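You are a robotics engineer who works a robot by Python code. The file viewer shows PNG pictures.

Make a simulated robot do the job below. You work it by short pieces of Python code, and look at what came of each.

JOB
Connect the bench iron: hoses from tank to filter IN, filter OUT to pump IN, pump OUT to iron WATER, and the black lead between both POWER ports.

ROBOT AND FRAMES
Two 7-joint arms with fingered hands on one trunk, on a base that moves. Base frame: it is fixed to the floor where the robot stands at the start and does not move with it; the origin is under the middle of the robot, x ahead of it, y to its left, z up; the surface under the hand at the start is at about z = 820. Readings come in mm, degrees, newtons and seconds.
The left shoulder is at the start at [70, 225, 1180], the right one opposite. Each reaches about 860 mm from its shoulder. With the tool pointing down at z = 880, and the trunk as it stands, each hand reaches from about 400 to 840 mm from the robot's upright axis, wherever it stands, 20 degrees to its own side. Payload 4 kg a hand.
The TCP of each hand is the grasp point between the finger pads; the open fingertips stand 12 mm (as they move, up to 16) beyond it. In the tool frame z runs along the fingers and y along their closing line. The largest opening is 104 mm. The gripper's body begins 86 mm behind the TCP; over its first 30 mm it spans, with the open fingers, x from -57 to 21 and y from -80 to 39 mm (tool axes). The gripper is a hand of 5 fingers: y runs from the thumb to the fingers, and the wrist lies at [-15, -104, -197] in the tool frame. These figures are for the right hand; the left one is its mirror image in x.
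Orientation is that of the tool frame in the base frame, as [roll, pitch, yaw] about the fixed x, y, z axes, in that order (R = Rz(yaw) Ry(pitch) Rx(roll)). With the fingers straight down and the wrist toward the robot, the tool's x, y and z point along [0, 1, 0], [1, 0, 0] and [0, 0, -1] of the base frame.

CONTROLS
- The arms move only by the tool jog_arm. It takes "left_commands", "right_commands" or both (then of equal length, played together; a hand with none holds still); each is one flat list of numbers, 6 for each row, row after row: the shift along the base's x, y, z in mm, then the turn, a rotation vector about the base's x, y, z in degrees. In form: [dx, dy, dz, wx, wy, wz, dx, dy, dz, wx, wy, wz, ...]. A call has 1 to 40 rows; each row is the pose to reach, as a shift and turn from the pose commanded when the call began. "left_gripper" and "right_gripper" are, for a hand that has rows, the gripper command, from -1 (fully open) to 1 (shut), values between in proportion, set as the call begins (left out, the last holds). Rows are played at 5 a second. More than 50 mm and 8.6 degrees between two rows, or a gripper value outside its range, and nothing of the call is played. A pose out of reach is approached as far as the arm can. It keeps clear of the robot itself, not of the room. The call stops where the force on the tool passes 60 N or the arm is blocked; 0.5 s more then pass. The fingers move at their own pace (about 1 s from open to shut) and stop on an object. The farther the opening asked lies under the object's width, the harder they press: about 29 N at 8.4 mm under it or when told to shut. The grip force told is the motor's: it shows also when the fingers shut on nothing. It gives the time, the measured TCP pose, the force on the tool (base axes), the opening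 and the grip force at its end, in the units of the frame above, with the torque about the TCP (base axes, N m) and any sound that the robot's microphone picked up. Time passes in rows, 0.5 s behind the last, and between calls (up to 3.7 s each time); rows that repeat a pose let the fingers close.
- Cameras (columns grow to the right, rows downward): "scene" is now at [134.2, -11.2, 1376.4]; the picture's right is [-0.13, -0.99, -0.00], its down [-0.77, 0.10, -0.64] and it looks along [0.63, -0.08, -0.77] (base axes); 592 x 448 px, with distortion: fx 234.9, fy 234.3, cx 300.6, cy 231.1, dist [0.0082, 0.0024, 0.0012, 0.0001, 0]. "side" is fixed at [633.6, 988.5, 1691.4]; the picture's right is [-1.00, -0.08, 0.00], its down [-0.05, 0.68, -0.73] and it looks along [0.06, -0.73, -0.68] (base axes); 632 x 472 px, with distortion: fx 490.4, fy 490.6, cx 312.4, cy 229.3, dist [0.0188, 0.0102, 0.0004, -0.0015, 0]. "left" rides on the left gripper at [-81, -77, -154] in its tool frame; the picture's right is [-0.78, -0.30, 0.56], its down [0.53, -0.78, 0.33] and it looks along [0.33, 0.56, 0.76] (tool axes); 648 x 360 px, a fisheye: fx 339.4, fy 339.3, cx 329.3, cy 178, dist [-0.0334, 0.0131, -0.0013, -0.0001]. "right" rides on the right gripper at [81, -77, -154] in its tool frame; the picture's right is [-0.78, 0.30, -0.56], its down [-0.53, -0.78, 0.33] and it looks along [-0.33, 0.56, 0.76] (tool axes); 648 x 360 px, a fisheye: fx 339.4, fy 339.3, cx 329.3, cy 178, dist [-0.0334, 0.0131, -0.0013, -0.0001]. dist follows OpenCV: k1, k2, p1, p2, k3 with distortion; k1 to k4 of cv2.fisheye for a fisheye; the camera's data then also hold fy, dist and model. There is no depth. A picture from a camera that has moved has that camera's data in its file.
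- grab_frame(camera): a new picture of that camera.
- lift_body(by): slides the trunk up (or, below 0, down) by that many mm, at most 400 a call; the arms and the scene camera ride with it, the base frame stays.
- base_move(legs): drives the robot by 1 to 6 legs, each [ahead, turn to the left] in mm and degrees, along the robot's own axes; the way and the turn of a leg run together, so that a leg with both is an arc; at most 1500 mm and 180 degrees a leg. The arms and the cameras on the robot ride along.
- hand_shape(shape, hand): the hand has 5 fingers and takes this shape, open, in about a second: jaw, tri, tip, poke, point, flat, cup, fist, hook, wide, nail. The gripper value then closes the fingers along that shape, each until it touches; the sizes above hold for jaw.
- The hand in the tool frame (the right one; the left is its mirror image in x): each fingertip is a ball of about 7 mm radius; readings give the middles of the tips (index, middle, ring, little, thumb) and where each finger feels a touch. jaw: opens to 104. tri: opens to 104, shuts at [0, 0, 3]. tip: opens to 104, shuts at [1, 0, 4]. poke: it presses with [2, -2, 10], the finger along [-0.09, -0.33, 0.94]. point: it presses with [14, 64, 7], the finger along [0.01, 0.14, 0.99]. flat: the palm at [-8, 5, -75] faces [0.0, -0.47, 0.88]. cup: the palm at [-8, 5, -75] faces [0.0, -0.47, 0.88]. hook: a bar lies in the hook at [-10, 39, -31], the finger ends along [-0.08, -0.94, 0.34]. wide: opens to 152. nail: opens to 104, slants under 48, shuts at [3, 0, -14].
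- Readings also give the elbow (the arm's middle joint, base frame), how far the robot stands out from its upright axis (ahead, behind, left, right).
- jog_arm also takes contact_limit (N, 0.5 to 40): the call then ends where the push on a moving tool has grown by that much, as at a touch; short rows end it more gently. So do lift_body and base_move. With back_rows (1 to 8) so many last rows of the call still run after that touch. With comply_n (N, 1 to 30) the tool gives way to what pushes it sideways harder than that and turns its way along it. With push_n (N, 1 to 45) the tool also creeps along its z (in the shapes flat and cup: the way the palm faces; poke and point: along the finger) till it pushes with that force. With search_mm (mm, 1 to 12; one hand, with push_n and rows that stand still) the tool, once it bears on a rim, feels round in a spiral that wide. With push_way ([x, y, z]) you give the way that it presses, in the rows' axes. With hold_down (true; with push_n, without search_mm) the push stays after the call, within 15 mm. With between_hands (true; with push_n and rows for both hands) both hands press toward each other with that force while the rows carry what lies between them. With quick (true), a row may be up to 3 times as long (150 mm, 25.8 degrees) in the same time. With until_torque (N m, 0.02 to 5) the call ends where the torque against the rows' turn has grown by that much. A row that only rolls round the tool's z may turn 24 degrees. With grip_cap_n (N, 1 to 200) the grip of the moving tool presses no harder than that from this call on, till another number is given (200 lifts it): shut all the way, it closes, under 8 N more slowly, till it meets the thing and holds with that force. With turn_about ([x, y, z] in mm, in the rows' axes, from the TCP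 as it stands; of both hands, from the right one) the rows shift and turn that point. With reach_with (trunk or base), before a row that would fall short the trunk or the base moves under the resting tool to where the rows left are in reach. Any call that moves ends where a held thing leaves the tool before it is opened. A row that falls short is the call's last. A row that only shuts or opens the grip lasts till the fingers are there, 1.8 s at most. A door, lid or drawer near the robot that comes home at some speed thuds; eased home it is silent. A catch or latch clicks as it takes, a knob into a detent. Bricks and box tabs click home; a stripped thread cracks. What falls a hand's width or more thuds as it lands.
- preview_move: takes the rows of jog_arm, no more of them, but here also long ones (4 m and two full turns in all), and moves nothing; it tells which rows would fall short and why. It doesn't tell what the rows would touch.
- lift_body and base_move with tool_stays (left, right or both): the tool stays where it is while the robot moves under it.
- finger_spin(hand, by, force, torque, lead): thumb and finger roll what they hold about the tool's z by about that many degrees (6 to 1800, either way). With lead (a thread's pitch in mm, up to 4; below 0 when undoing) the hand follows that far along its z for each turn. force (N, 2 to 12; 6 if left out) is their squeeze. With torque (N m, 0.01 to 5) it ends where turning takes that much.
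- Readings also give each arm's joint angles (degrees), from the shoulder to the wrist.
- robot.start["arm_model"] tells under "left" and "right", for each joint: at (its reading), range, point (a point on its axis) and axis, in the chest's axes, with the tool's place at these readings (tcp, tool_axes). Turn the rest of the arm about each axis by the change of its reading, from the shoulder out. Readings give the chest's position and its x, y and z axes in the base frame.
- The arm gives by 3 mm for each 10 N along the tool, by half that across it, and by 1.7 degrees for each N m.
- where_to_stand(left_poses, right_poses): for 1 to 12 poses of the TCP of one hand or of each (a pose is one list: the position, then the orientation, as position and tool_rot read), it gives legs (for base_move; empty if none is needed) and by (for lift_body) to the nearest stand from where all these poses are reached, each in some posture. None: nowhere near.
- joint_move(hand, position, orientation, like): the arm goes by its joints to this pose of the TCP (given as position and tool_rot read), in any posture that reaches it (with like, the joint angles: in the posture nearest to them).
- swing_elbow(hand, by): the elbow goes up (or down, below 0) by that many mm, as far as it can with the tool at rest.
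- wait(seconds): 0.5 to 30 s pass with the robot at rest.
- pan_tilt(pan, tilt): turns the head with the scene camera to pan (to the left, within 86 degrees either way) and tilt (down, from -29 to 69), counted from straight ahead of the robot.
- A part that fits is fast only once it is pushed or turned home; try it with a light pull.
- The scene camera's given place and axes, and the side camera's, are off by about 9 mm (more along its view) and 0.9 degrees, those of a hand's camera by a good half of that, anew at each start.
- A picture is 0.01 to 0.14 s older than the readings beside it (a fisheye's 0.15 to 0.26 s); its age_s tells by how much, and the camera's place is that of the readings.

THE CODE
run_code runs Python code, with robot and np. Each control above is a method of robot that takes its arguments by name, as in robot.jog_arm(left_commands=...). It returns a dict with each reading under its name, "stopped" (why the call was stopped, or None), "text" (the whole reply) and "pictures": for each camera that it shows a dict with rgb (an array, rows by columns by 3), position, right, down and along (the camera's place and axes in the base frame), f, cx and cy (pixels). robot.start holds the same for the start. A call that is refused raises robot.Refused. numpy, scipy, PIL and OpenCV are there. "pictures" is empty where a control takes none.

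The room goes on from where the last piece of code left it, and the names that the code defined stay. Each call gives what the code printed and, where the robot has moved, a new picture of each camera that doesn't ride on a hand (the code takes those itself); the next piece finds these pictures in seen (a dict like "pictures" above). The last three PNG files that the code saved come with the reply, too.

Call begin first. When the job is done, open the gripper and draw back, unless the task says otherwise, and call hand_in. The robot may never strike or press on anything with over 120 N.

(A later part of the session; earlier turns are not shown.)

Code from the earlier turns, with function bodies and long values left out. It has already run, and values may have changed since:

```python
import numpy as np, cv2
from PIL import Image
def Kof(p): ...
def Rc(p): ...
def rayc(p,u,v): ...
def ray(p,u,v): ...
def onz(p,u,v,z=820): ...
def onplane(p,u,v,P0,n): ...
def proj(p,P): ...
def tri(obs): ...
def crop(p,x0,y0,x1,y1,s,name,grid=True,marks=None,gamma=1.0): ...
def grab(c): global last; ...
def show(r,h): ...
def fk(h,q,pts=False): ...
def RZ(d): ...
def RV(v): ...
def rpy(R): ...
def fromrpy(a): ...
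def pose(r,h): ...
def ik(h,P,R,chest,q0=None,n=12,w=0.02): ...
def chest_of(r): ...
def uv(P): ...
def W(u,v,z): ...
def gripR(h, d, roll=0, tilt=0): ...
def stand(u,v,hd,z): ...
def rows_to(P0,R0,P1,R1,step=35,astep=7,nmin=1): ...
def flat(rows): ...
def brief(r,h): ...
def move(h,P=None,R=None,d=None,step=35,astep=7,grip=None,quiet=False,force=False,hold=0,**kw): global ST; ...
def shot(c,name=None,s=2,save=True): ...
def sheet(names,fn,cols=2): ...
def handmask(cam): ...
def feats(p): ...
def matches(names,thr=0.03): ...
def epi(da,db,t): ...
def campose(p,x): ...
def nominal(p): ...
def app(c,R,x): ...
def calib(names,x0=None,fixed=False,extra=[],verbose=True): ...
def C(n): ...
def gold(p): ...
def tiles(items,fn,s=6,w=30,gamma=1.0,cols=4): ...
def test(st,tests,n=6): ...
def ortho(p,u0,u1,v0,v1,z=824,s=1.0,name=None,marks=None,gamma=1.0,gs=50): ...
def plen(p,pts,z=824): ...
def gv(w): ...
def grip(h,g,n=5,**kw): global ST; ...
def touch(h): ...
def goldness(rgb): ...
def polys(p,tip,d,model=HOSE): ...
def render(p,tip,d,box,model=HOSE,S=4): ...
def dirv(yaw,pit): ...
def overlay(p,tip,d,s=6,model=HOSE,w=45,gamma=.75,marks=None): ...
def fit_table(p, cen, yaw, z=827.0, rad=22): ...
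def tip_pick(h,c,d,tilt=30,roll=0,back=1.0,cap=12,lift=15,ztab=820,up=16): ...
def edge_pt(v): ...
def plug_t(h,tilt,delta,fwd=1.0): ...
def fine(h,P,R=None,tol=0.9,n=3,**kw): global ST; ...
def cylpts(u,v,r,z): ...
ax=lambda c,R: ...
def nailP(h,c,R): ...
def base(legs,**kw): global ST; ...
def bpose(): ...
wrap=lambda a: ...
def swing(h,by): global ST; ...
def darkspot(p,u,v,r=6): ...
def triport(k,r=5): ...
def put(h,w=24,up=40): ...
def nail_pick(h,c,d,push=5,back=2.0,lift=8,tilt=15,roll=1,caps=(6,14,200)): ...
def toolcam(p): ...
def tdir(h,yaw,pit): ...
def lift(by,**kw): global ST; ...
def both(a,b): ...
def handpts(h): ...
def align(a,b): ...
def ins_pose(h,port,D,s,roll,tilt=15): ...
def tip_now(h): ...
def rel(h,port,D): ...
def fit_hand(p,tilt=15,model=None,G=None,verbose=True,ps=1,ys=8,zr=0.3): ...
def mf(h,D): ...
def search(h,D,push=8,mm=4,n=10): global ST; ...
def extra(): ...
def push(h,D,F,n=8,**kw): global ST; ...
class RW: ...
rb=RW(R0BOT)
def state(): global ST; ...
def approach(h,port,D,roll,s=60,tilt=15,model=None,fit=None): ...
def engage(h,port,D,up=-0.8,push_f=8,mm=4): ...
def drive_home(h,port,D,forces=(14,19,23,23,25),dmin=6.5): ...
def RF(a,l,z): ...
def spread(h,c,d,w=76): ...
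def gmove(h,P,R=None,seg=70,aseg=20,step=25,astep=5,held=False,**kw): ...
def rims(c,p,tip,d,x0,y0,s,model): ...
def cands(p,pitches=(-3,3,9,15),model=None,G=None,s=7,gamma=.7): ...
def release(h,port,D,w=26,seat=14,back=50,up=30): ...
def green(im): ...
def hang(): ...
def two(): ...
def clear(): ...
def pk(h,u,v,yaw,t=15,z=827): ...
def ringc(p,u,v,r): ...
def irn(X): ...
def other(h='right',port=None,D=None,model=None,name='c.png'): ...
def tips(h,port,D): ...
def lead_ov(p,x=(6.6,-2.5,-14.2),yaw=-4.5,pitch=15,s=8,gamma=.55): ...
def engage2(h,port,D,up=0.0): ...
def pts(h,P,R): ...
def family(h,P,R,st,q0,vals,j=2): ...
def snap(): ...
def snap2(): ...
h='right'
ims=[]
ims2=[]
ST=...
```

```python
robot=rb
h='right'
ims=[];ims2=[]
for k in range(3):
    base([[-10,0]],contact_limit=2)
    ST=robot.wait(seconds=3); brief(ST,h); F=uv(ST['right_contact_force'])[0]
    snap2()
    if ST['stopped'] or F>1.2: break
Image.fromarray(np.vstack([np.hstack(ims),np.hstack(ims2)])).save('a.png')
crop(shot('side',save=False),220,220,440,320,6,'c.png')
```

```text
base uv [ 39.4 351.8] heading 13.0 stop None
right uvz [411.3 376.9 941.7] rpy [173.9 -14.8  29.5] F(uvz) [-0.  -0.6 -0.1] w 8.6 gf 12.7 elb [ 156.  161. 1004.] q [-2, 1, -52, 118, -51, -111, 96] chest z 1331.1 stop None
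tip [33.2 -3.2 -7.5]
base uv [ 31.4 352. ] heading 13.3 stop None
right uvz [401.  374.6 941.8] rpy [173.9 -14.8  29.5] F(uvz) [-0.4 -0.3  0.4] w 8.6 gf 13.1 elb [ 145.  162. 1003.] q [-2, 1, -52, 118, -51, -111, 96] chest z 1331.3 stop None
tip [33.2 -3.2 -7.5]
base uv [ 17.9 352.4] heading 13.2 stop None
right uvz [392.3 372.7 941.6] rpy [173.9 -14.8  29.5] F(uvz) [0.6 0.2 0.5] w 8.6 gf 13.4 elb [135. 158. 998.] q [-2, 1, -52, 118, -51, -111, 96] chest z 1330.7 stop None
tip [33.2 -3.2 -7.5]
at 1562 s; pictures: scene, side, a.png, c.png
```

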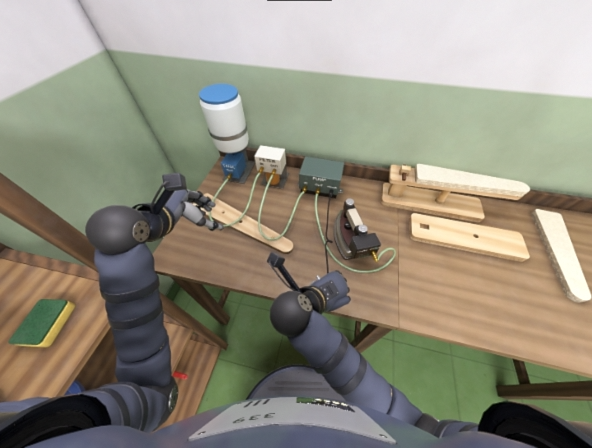

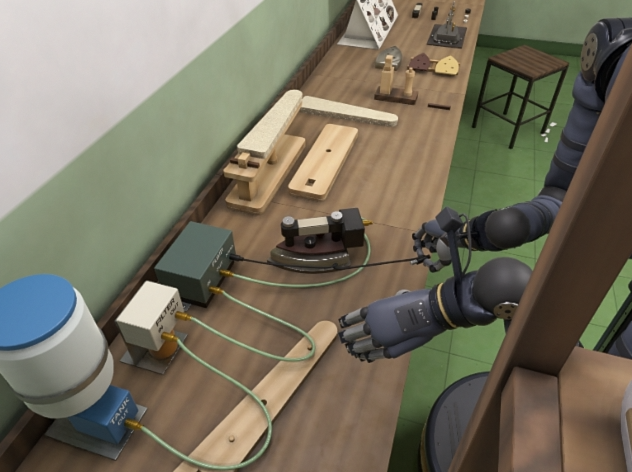

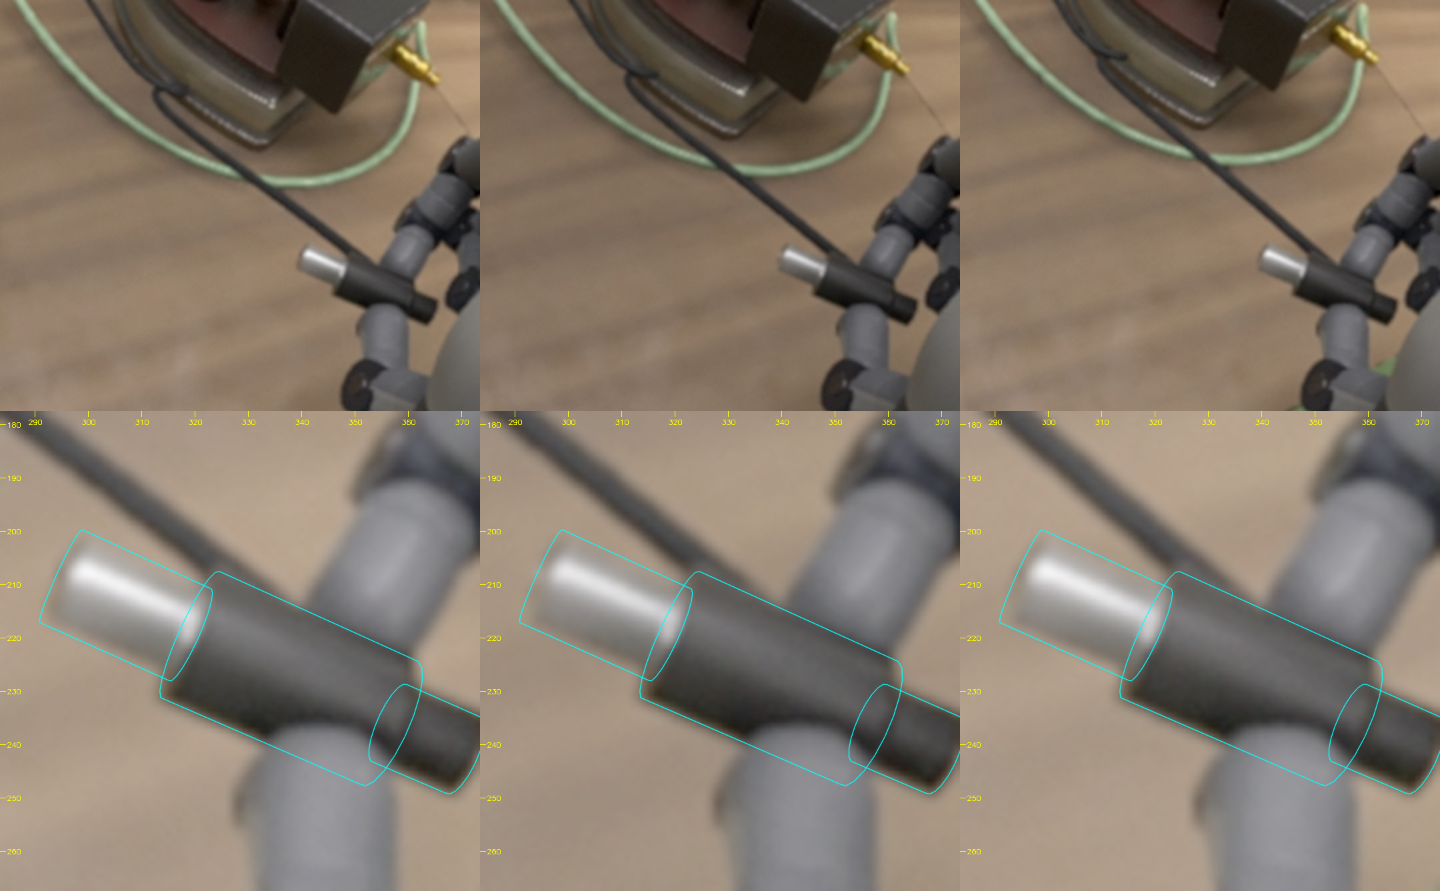

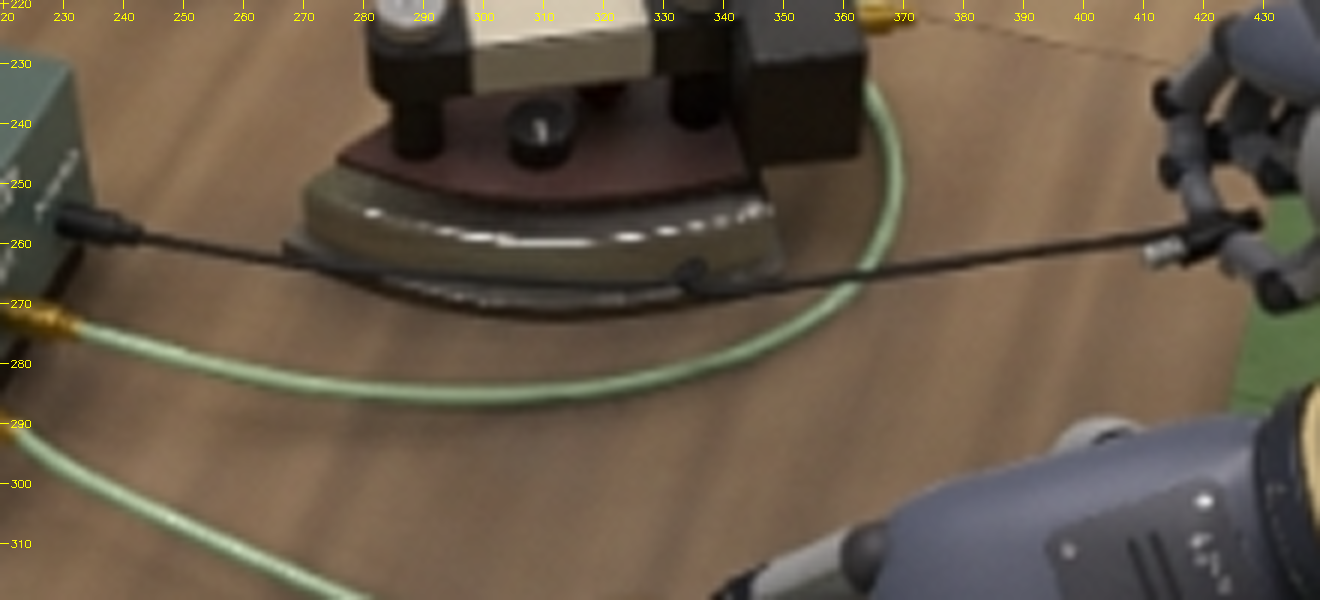

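```python
robot=rb
h='right'
ims=[];ims2=[];ims3=[]
def Fm(n=4):
    global ST
    f=[]
    for i in range(n):
        ST=robot.wait(seconds=1); f.append(uv(ST['right_contact_force']))
    return np.mean(f,0)
for k in range(3):
    base([[-8,0]],contact_limit=2); st=ST['stopped']
    F=Fm(); print(F.round(2), ST['right_gripper_width'])
    snap2(); ims3.append(crop(shot('side',save=False),310,245,370,285,8,None,gamma=.7))
    if st or F[0]>1.0: break
Image.fromarray(np.vstack([np.hstack(ims),np.hstack(ims2),np.hstack(ims3)])).save('a.png')
```

```text
base uv [ 10.8 344.5] heading 13.4 stop None
[ 0.6 -0.1 -0.3] 8.6
tip [33.2 -3.2 -7.5]
base uv [  6.5 346. ] heading 13.0 stop None
[ 0.7 -0.1  0.1] 8.6
tip [33.2 -3.2 -7.5]
base uv [ -7.6 344.9] heading 13.3 stop None
[ 1.3  0.1 -0.4] 7.0
tip [33.2 -3.2 -7.5]
at 1580 s; pictures: scene, side, a.png
```

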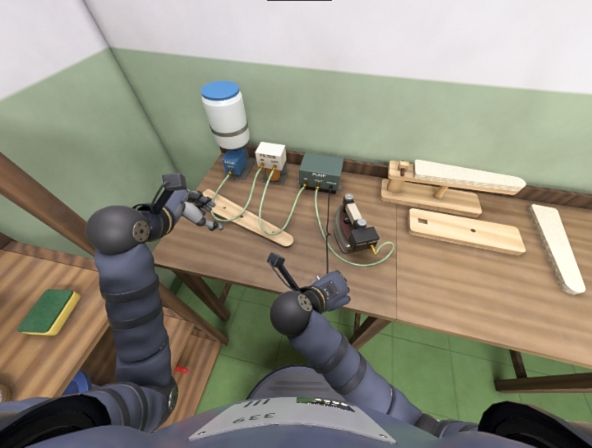

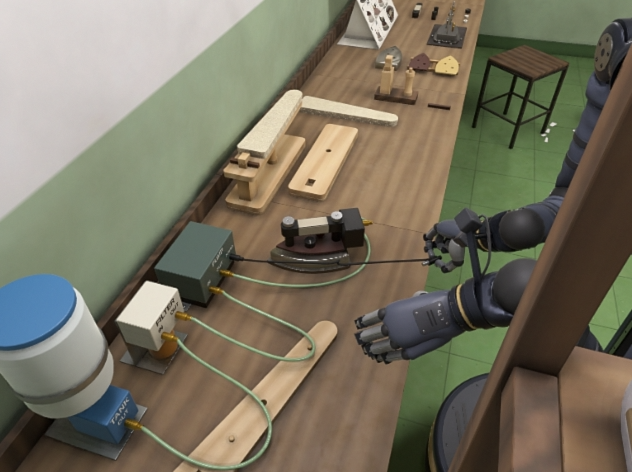

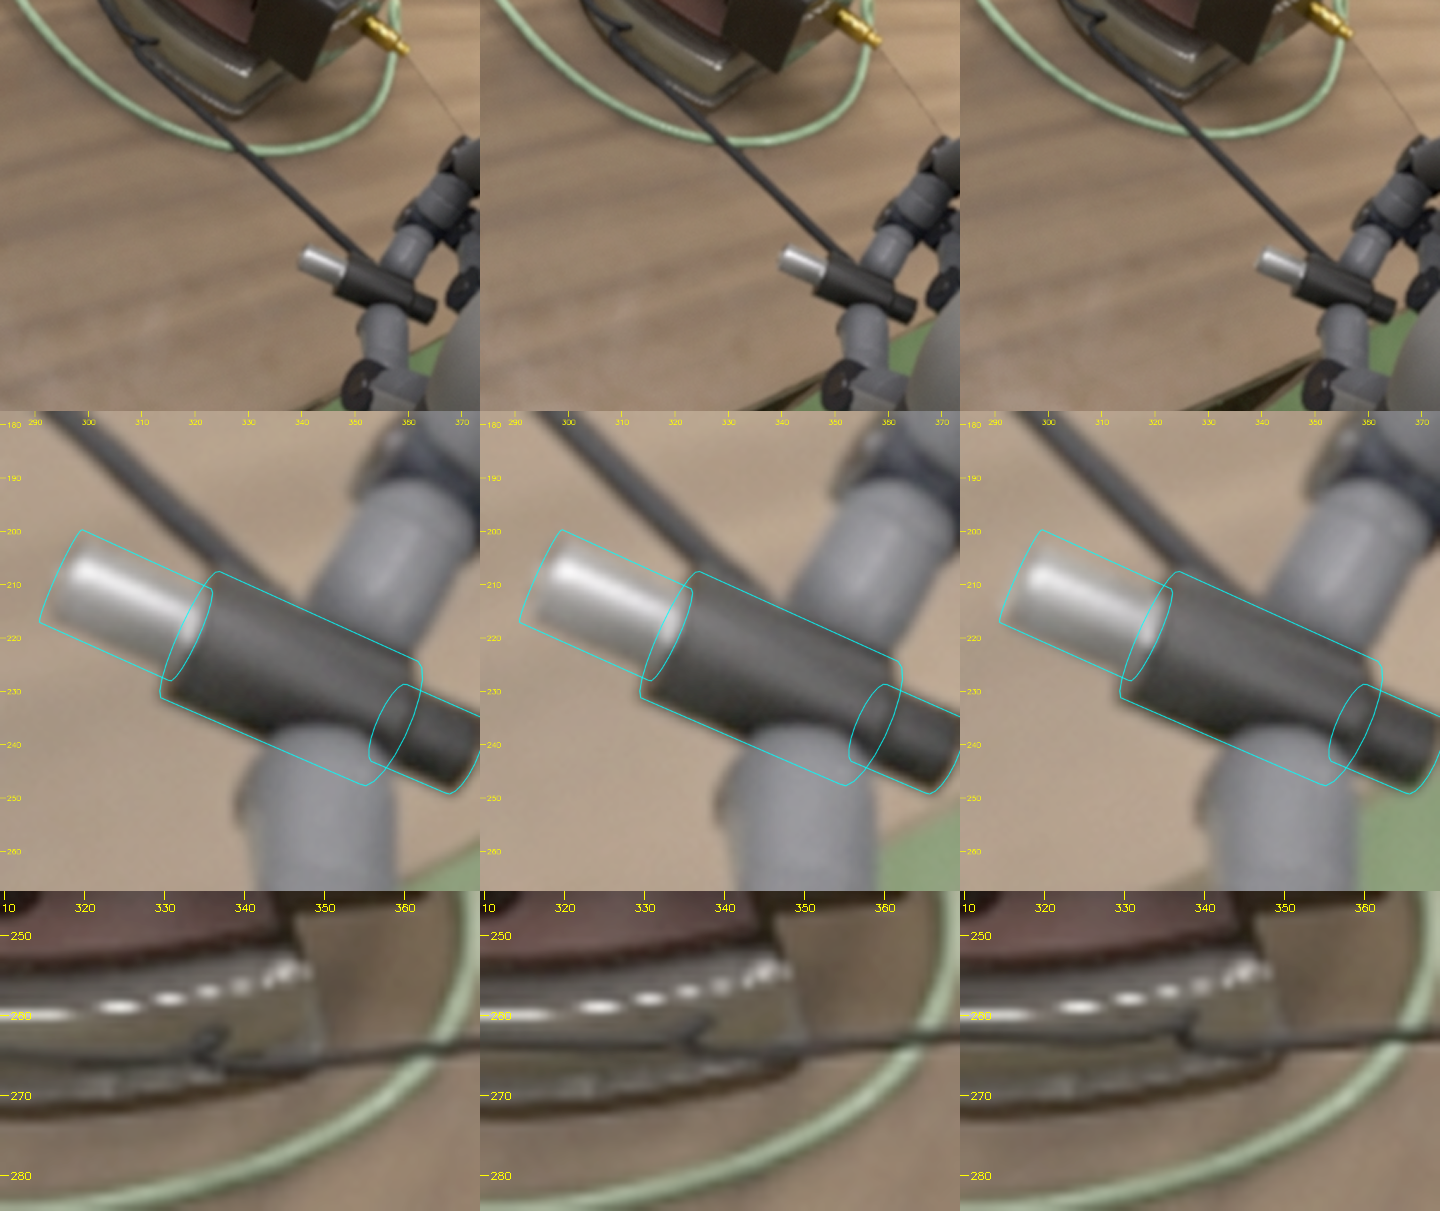

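```python
robot=rb
h='right'
ims=[];ims2=[];ims3=[]
for dd in (20,30,35):
    base([[dd,0]],contact_limit=3); st=ST['stopped']
    state(); brief(ST,h)
    snap2(); ims3.append(crop(shot('side',save=False),300,245,380,295,6,None,gamma=.7))
Image.fromarray(np.vstack([np.hstack(ims),np.hstack(ims2),np.hstack(ims3)])).save('a.png')
```

```text
base uv [ 15.4 347.9] heading 13.1 stop None
right uvz [387.4 370.5 941.8] rpy [174.  -14.8  29.4] F(uvz) [ 0.6 -0.2 -0.2] w 7.0 gf 13.3 elb [ 131.  159. 1000.] q [-2, 1, -52, 118, -51, -111, 96] chest z 1330.1 stop None
tip [33.2 -3.2 -7.5]
base uv [ 46.4 362.6] heading 13.1 stop None
right uvz [416.6 377.6 942.2] rpy [174.  -14.8  29.4] F(uvz) [ 0.2 -0.6  0.1] w 7.0 gf 13.3 elb [ 161.  163. 1001.] q [-2, 1, -52, 118, -51, -111, 96] chest z 1330.9 stop None
tip [33.2 -3.2 -7.5]
base uv [ 82.8 364.5] heading 13.2 stop None
right uvz [451.1 386.2 941.2] rpy [174.1 -14.8  29.4] F(uvz) [0.1 0.1 0.1] w 7.0 gf 13.3 elb [ 196.  174. 1002.] q [-2, 1, -52, 118, -51, -111, 96] chest z 1330.6 stop None
tip [33.2 -3.2 -7.5]
at 1589 s; pictures: scene, side, a.png
```

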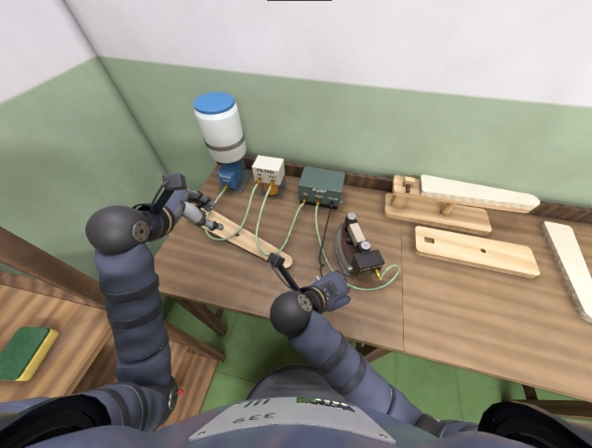

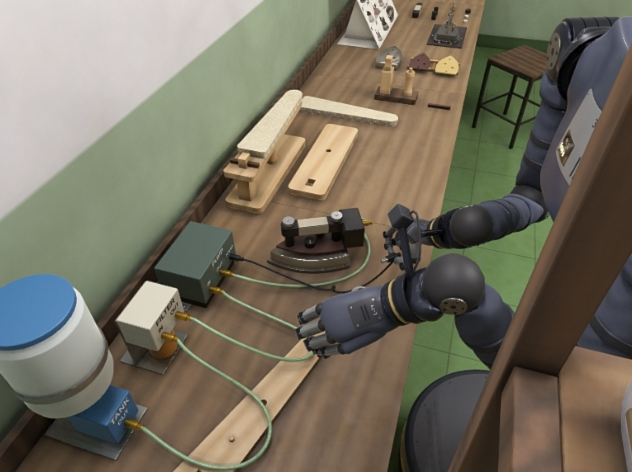

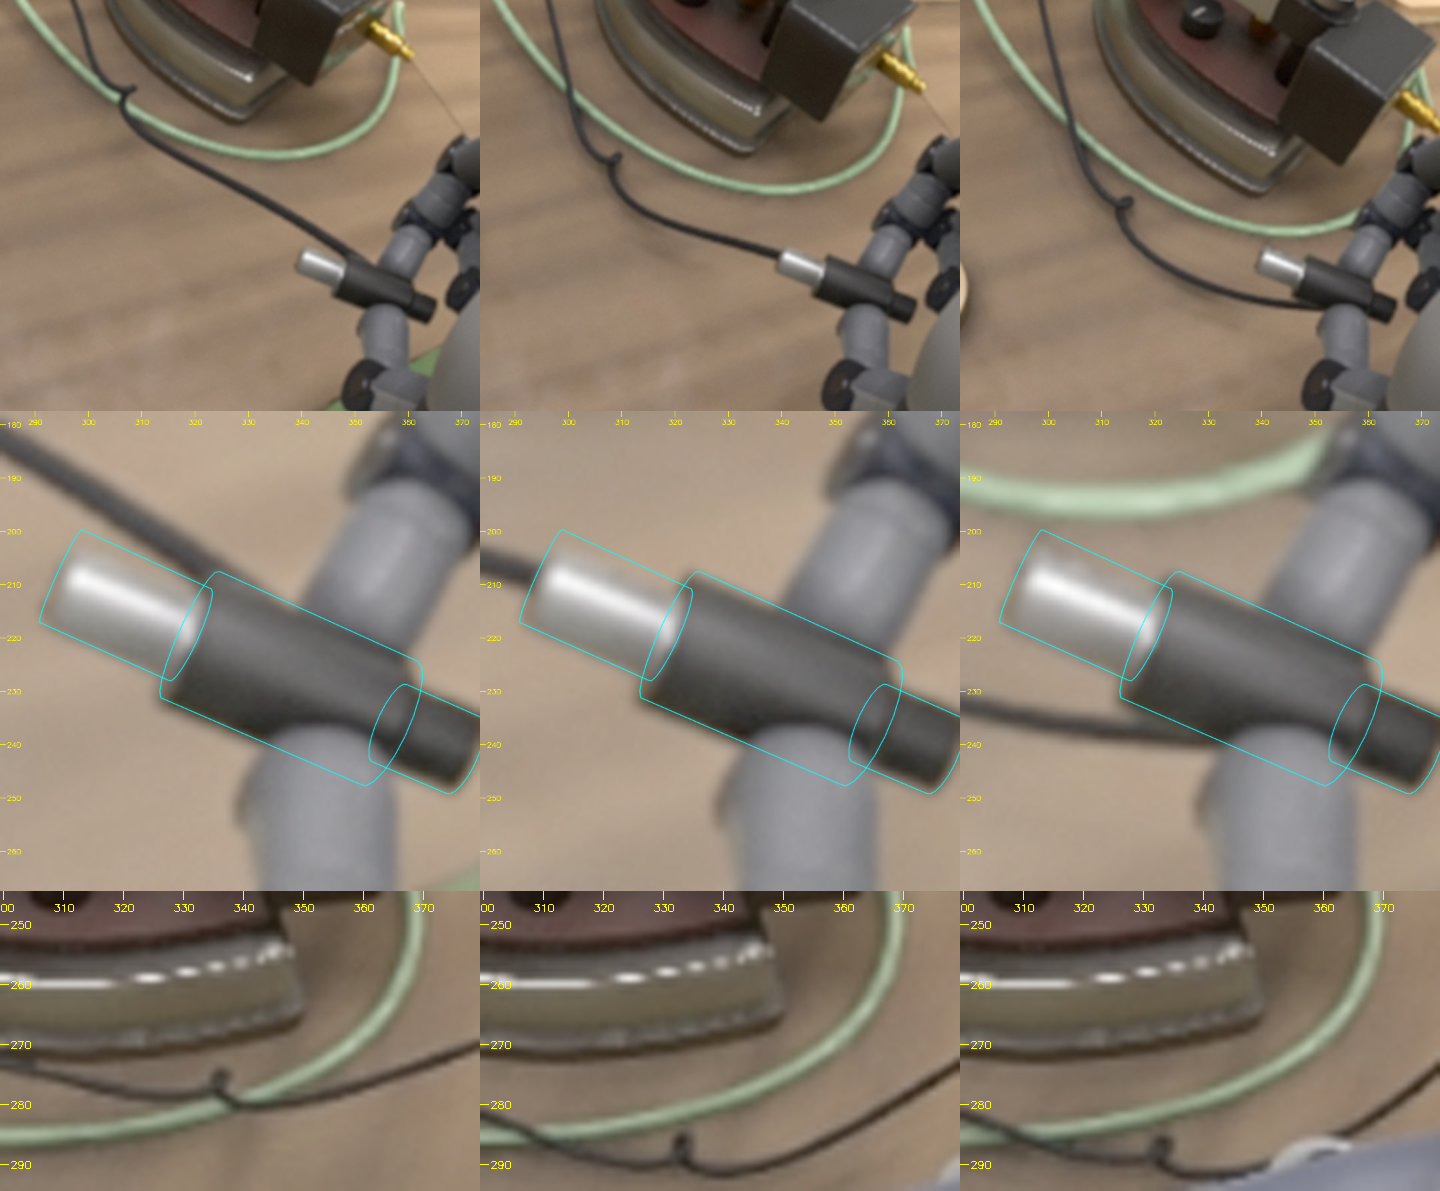

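```python
robot=rb
h='right'
ims=[];ims2=[];ims3=[]
base([[-70,0]],contact_limit=3); brief(ST,h)
base([[-15,0]],contact_limit=3); brief(ST,h)
for k in range(3):
    base([[-6,0]],contact_limit=2.5); st=ST['stopped']
    F=Fm(3); print(F.round(2), ST['right_gripper_width'],uv(ST['right_position']))
    snap2(); ims3.append(crop(shot('side',save=False),310,245,370,285,8,None,gamma=.7))
    if st or F[0]>2.6: break
Image.fromarray(np.vstack([np.hstack(ims),np.hstack(ims2),np.hstack(ims3)])).save('a.png')
```

```text
base uv [ 10.5 350.2] heading 13.4 stop None
right uvz [384.9 369.2 941.7] rpy [174.1 -14.8  29.4] F(uvz) [ 0.6 -0.  -0.5] w 7.0 gf 13.1 elb [ 131.  157. 1002.] q [-2, 1, -52, 118, -51, -111, 96] chest z 1331.0 stop None
base uv [ -1.7 345.2] heading 13.2 stop None
right uvz [371.7 367.6 941.8] rpy [174.1 -14.7  29.4] F(uvz) [ 1.4  0.7 -0.3] w 7.0 gf 13.3 elb [116. 150. 997.] q [-2, 1, -52, 118, -51, -111, 96] chest z 1331.5 stop None
base uv [ -5.8 342.3] heading 13.1 stop None
[1.1 0.1 0.2] 7.0 [364.4 366.2 941. ]
tip [33.2 -3.2 -7.5]
base uv [-14.4 341.8] heading 13.1 stop None
[ 1.   0.  -0.6] 6.7 [358.3 364.  941.2]
tip [33.2 -3.2 -7.5]
base uv [-18.8 336.9] heading 13.0 stop stopped in leg 1: the force on the tool changed by as much as was asked; the commanded pose now lies on the row's line, as far along as the tool got
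[ 0.9 -0.2 -0.3] 5.4 [354.6 362.8 940.8]
tip [33.2 -3.2 -7.5]
at 1609 s; pictures: scene, side, a.png
```

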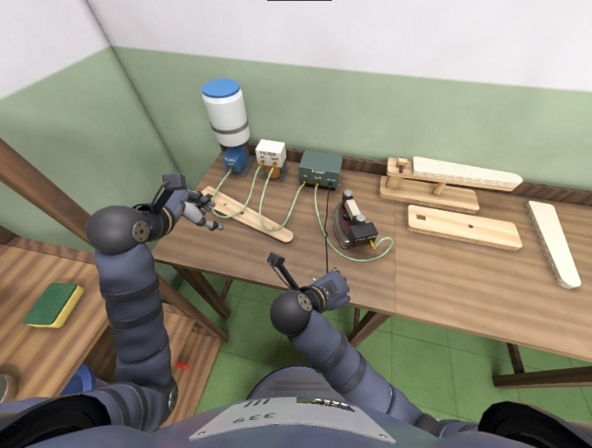

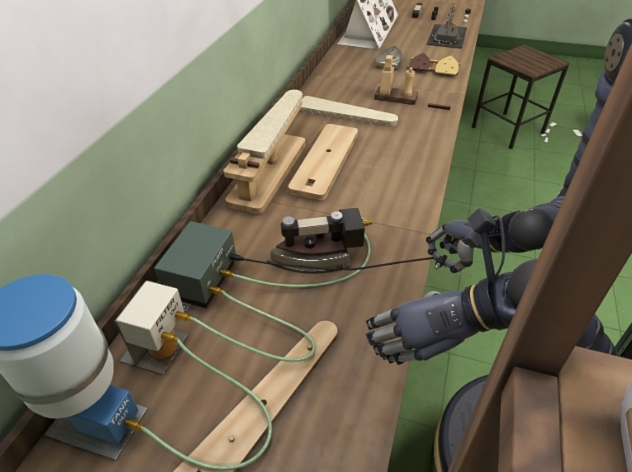

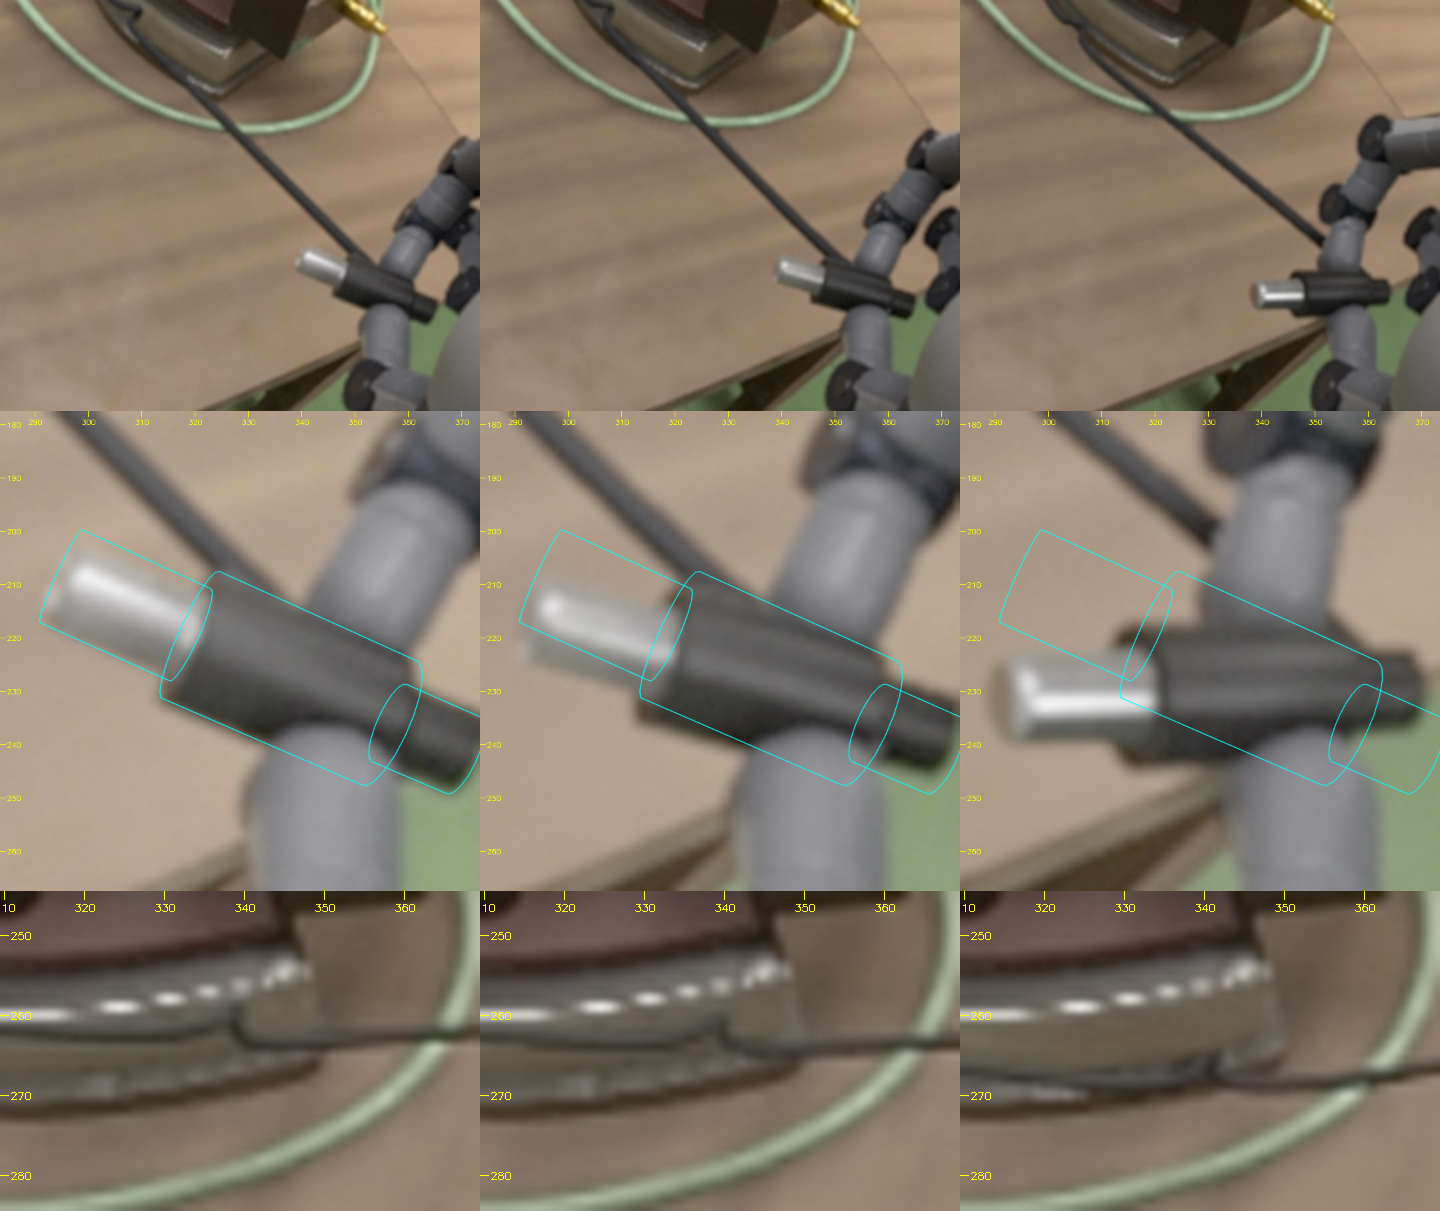

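```python
robot=rb
h='right'
ims=[];ims2=[];ims3=[]
for dd in (15,30,50):
    base([[dd,0]],contact_limit=4); st=ST['stopped']
    state(); brief(ST,h); touch(h)
    snap2(); ims3.append(crop(shot('side',save=False),300,245,380,295,6,None,gamma=.7))
Image.fromarray(np.vstack([np.hstack(ims),np.hstack(ims2),np.hstack(ims3)])).save('a.png')
```

```text
base uv [ -5.7 340.3] heading 13.2 stop None
right uvz [368.3 366.7 941. ] rpy [174.1 -14.8  29.4] F(uvz) [-0.3 -0.3  0.3] w 5.4 gf 12.8 elb [112. 154. 999.] q [-2, 0, -52, 117, -50, -111, 96] chest z 1331.6 stop None
  tips [11.4, 9.6, -13.0] [0.1, -12.5, -14.9] touch [[9.3, 5.2, -13.6], None, None, None, [3.5, -8.3, -14.0]]
tip [33.2 -3.2 -7.5]
base uv [ 23.9 348.7] heading 13.1 stop None
right uvz [396.9 374.2 941.6] rpy [174.  -14.8  29.4] F(uvz) [-0.2  0.3 -0.1] w 5.4 gf 13.4 elb [ 140.  163. 1004.] q [-2, 0, -52, 117, -50, -111, 96] chest z 1330.3 stop None
  tips [11.4, 9.6, -13.0] [0.1, -12.5, -14.9] touch [[9.1, 4.7, -12.7], None, None, None, [3.3, -7.8, -14.0]]
tip [33.2 -3.2 -7.5]
base uv [ 73.6 361.6] heading 13.0 stop None
right uvz [446.3 385.7 942.1] rpy [174.1 -14.8  29.4] F(uvz) [ 0.2 -0.   0.7] w 5.4 gf 13.4 elb [ 194.  171. 1003.] q [-2, 0, -52, 117, -50, -111, 96] chest z 1330.7 stop None
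  tips [11.4, 9.6, -13.0] [0.1, -12.5, -14.9] touch [[9.0, 5.2, -13.1], None, None, None, [3.1, -8.6, -14.4]]
tip [33.2 -3.2 -7.5]
at 1618 s; pictures: scene, side, a.png
```

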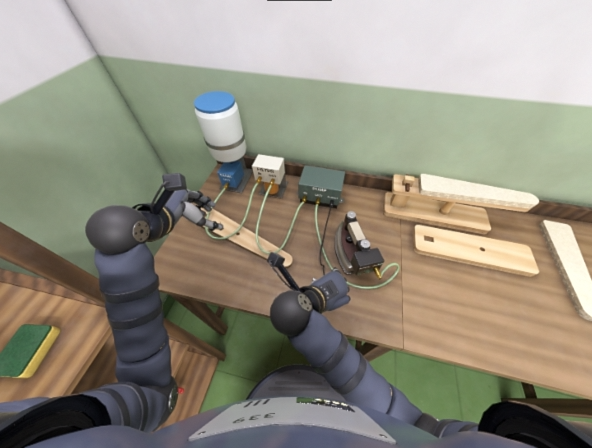

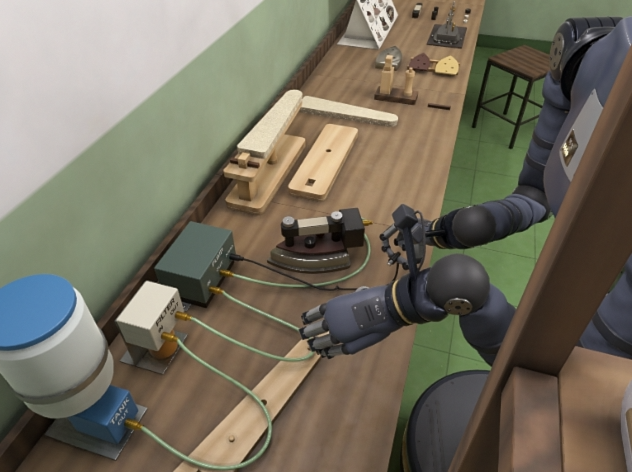

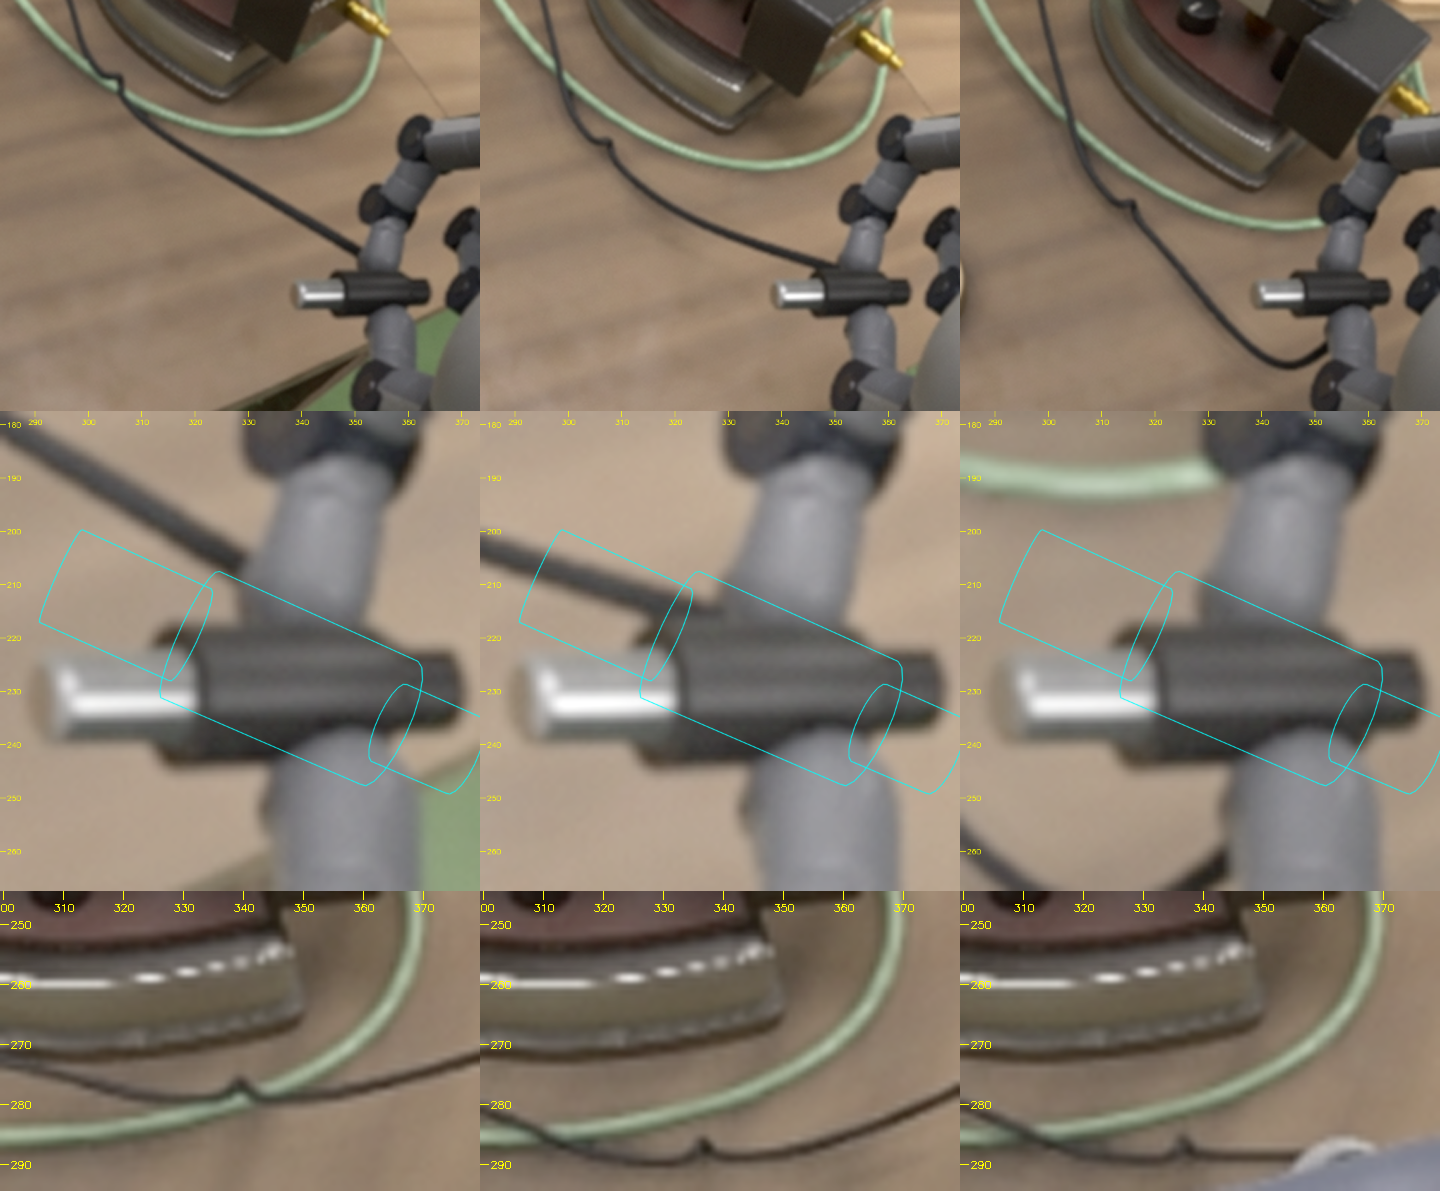

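```python
robot=rb
h='right'
p=shot(h,'M1',s=2)
a=[cv2.resize(lead_ov(p,x=x,yaw=y,pitch=pt),(480,480)) for x,y,pt in [((9,-4.5,-14),-24,10),((9,-4.5,-14),-22,0),((9,-4.5,-15),-20,-10)]]
Image.fromarray(np.hstack(a)).save('a.png')
ortho(C(p),380,700,300,600,z=823,s=3,name='b.png')
```

```text
tip [ 31.7 -14.6  -9.6]
tip [ 32.4 -13.9 -14. ]
tip [ 32.3 -13.  -19.4]
at 1618 s; pictures: scene, side, M1.png, a.png, b.png
```

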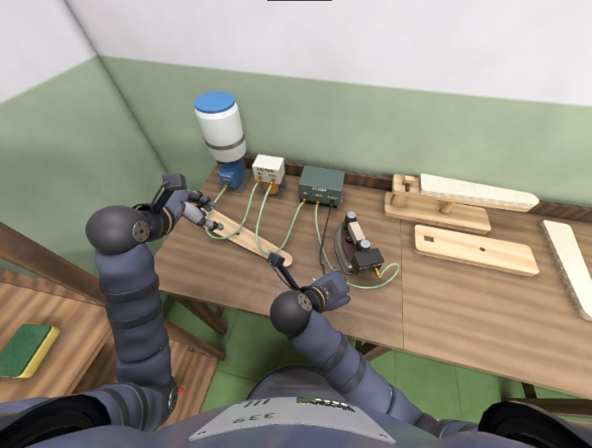

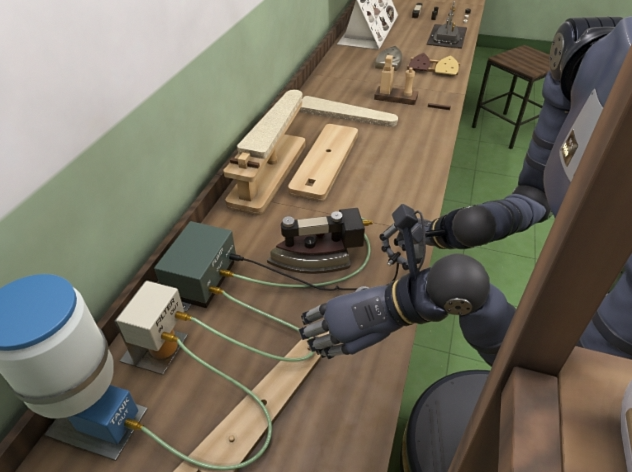

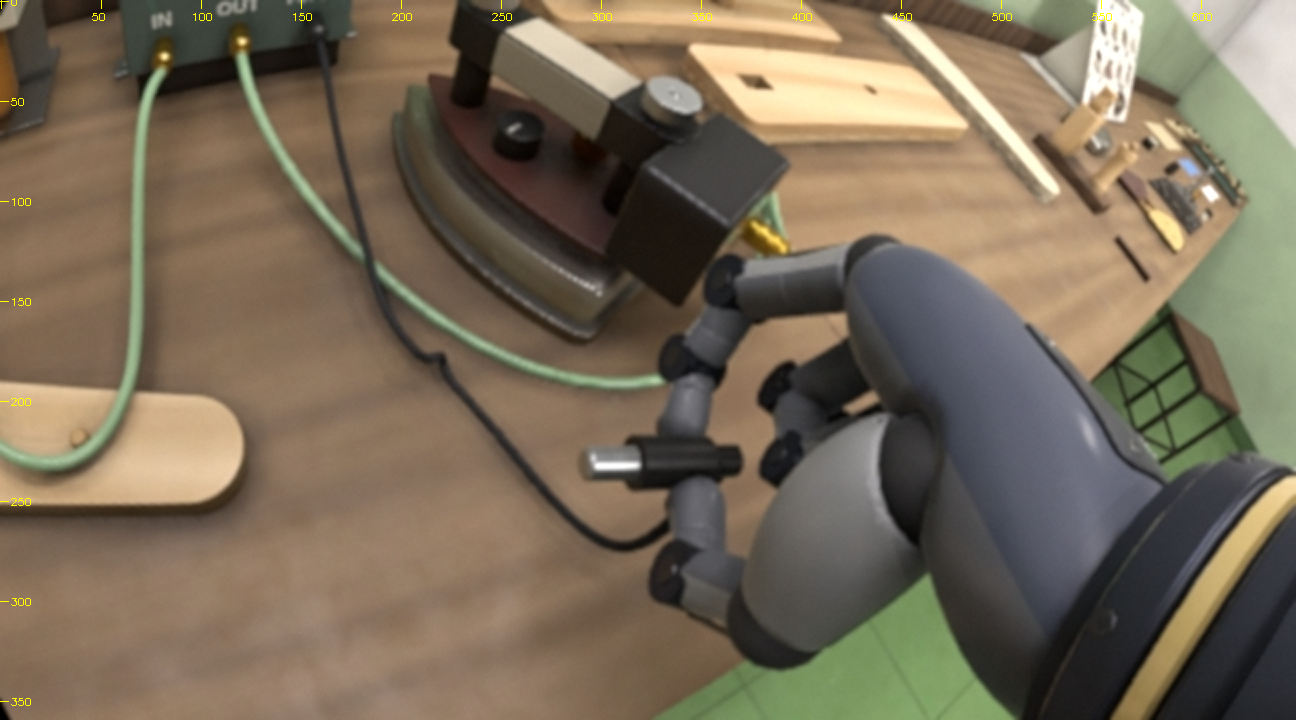

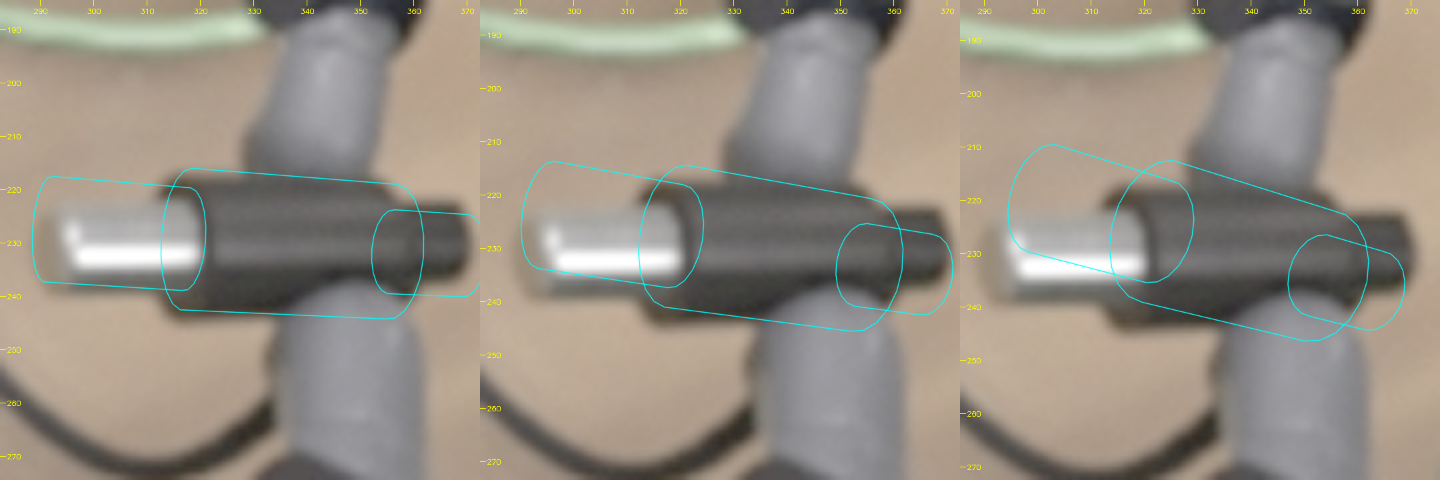

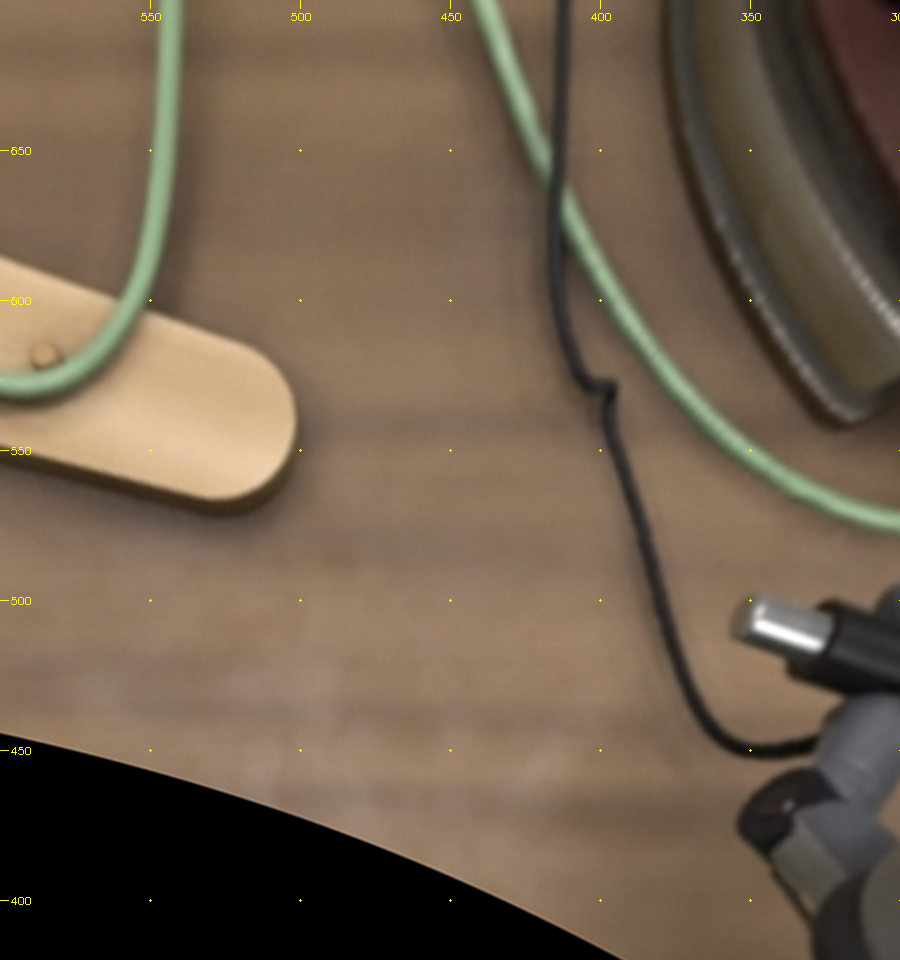

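```python
robot=rb
h='right'
ims=[];ims2=[];ims3=[]
def snap3():
    p=shot(h,save=False)
    ims.append(crop(p,160,100,440,360,480/280,None,grid=False,gamma=.8))
for (u,v,z,yaw,roll) in [(452,425,915,46,-3),(460,465,880,50,0),(468,495,840,55,0)]:
    gmove(h,W(u,v,z),gripR(h,dirv(yaw,0),roll,15),step=6,astep=3,held=True)
    snap3()
Image.fromarray(np.hstack(ims)).save('a.png')
crop(shot('side',save=False),220,220,440,360,5,'c.png')
```

```text
right uvz [451.9 426.  915.9] rpy [177.  -15.1  31.9] F(uvz) [-0.4 -0.1  0.5] w 5.4 gf 13.4 elb [ 202.  187. 1004.] q [1, -2, -52, 110, -45, -107, 99] chest z 1331.9 stop None
right uvz [460.3 464.4 878.3] rpy [179.8 -15.1  35.6] F(uvz) [-0.1  0.2 -1. ] w 5.4 gf 13.1 elb [ 232.  196. 1006.] q [6, -2, -56, 100, -37, -102, 105] chest z 1331.4 stop None
right uvz [468.  496.6 841. ] rpy [179.9 -15.   40.5] F(uvz) [-0.4 -0.5  0.3] w 5.4 gf 13.4 elb [ 269.  201. 1010.] q [13, -1, -62, 90, -29, -96, 112] chest z 1332.0 stop None
at 1627 s; pictures: scene, side, a.png, c.png
```

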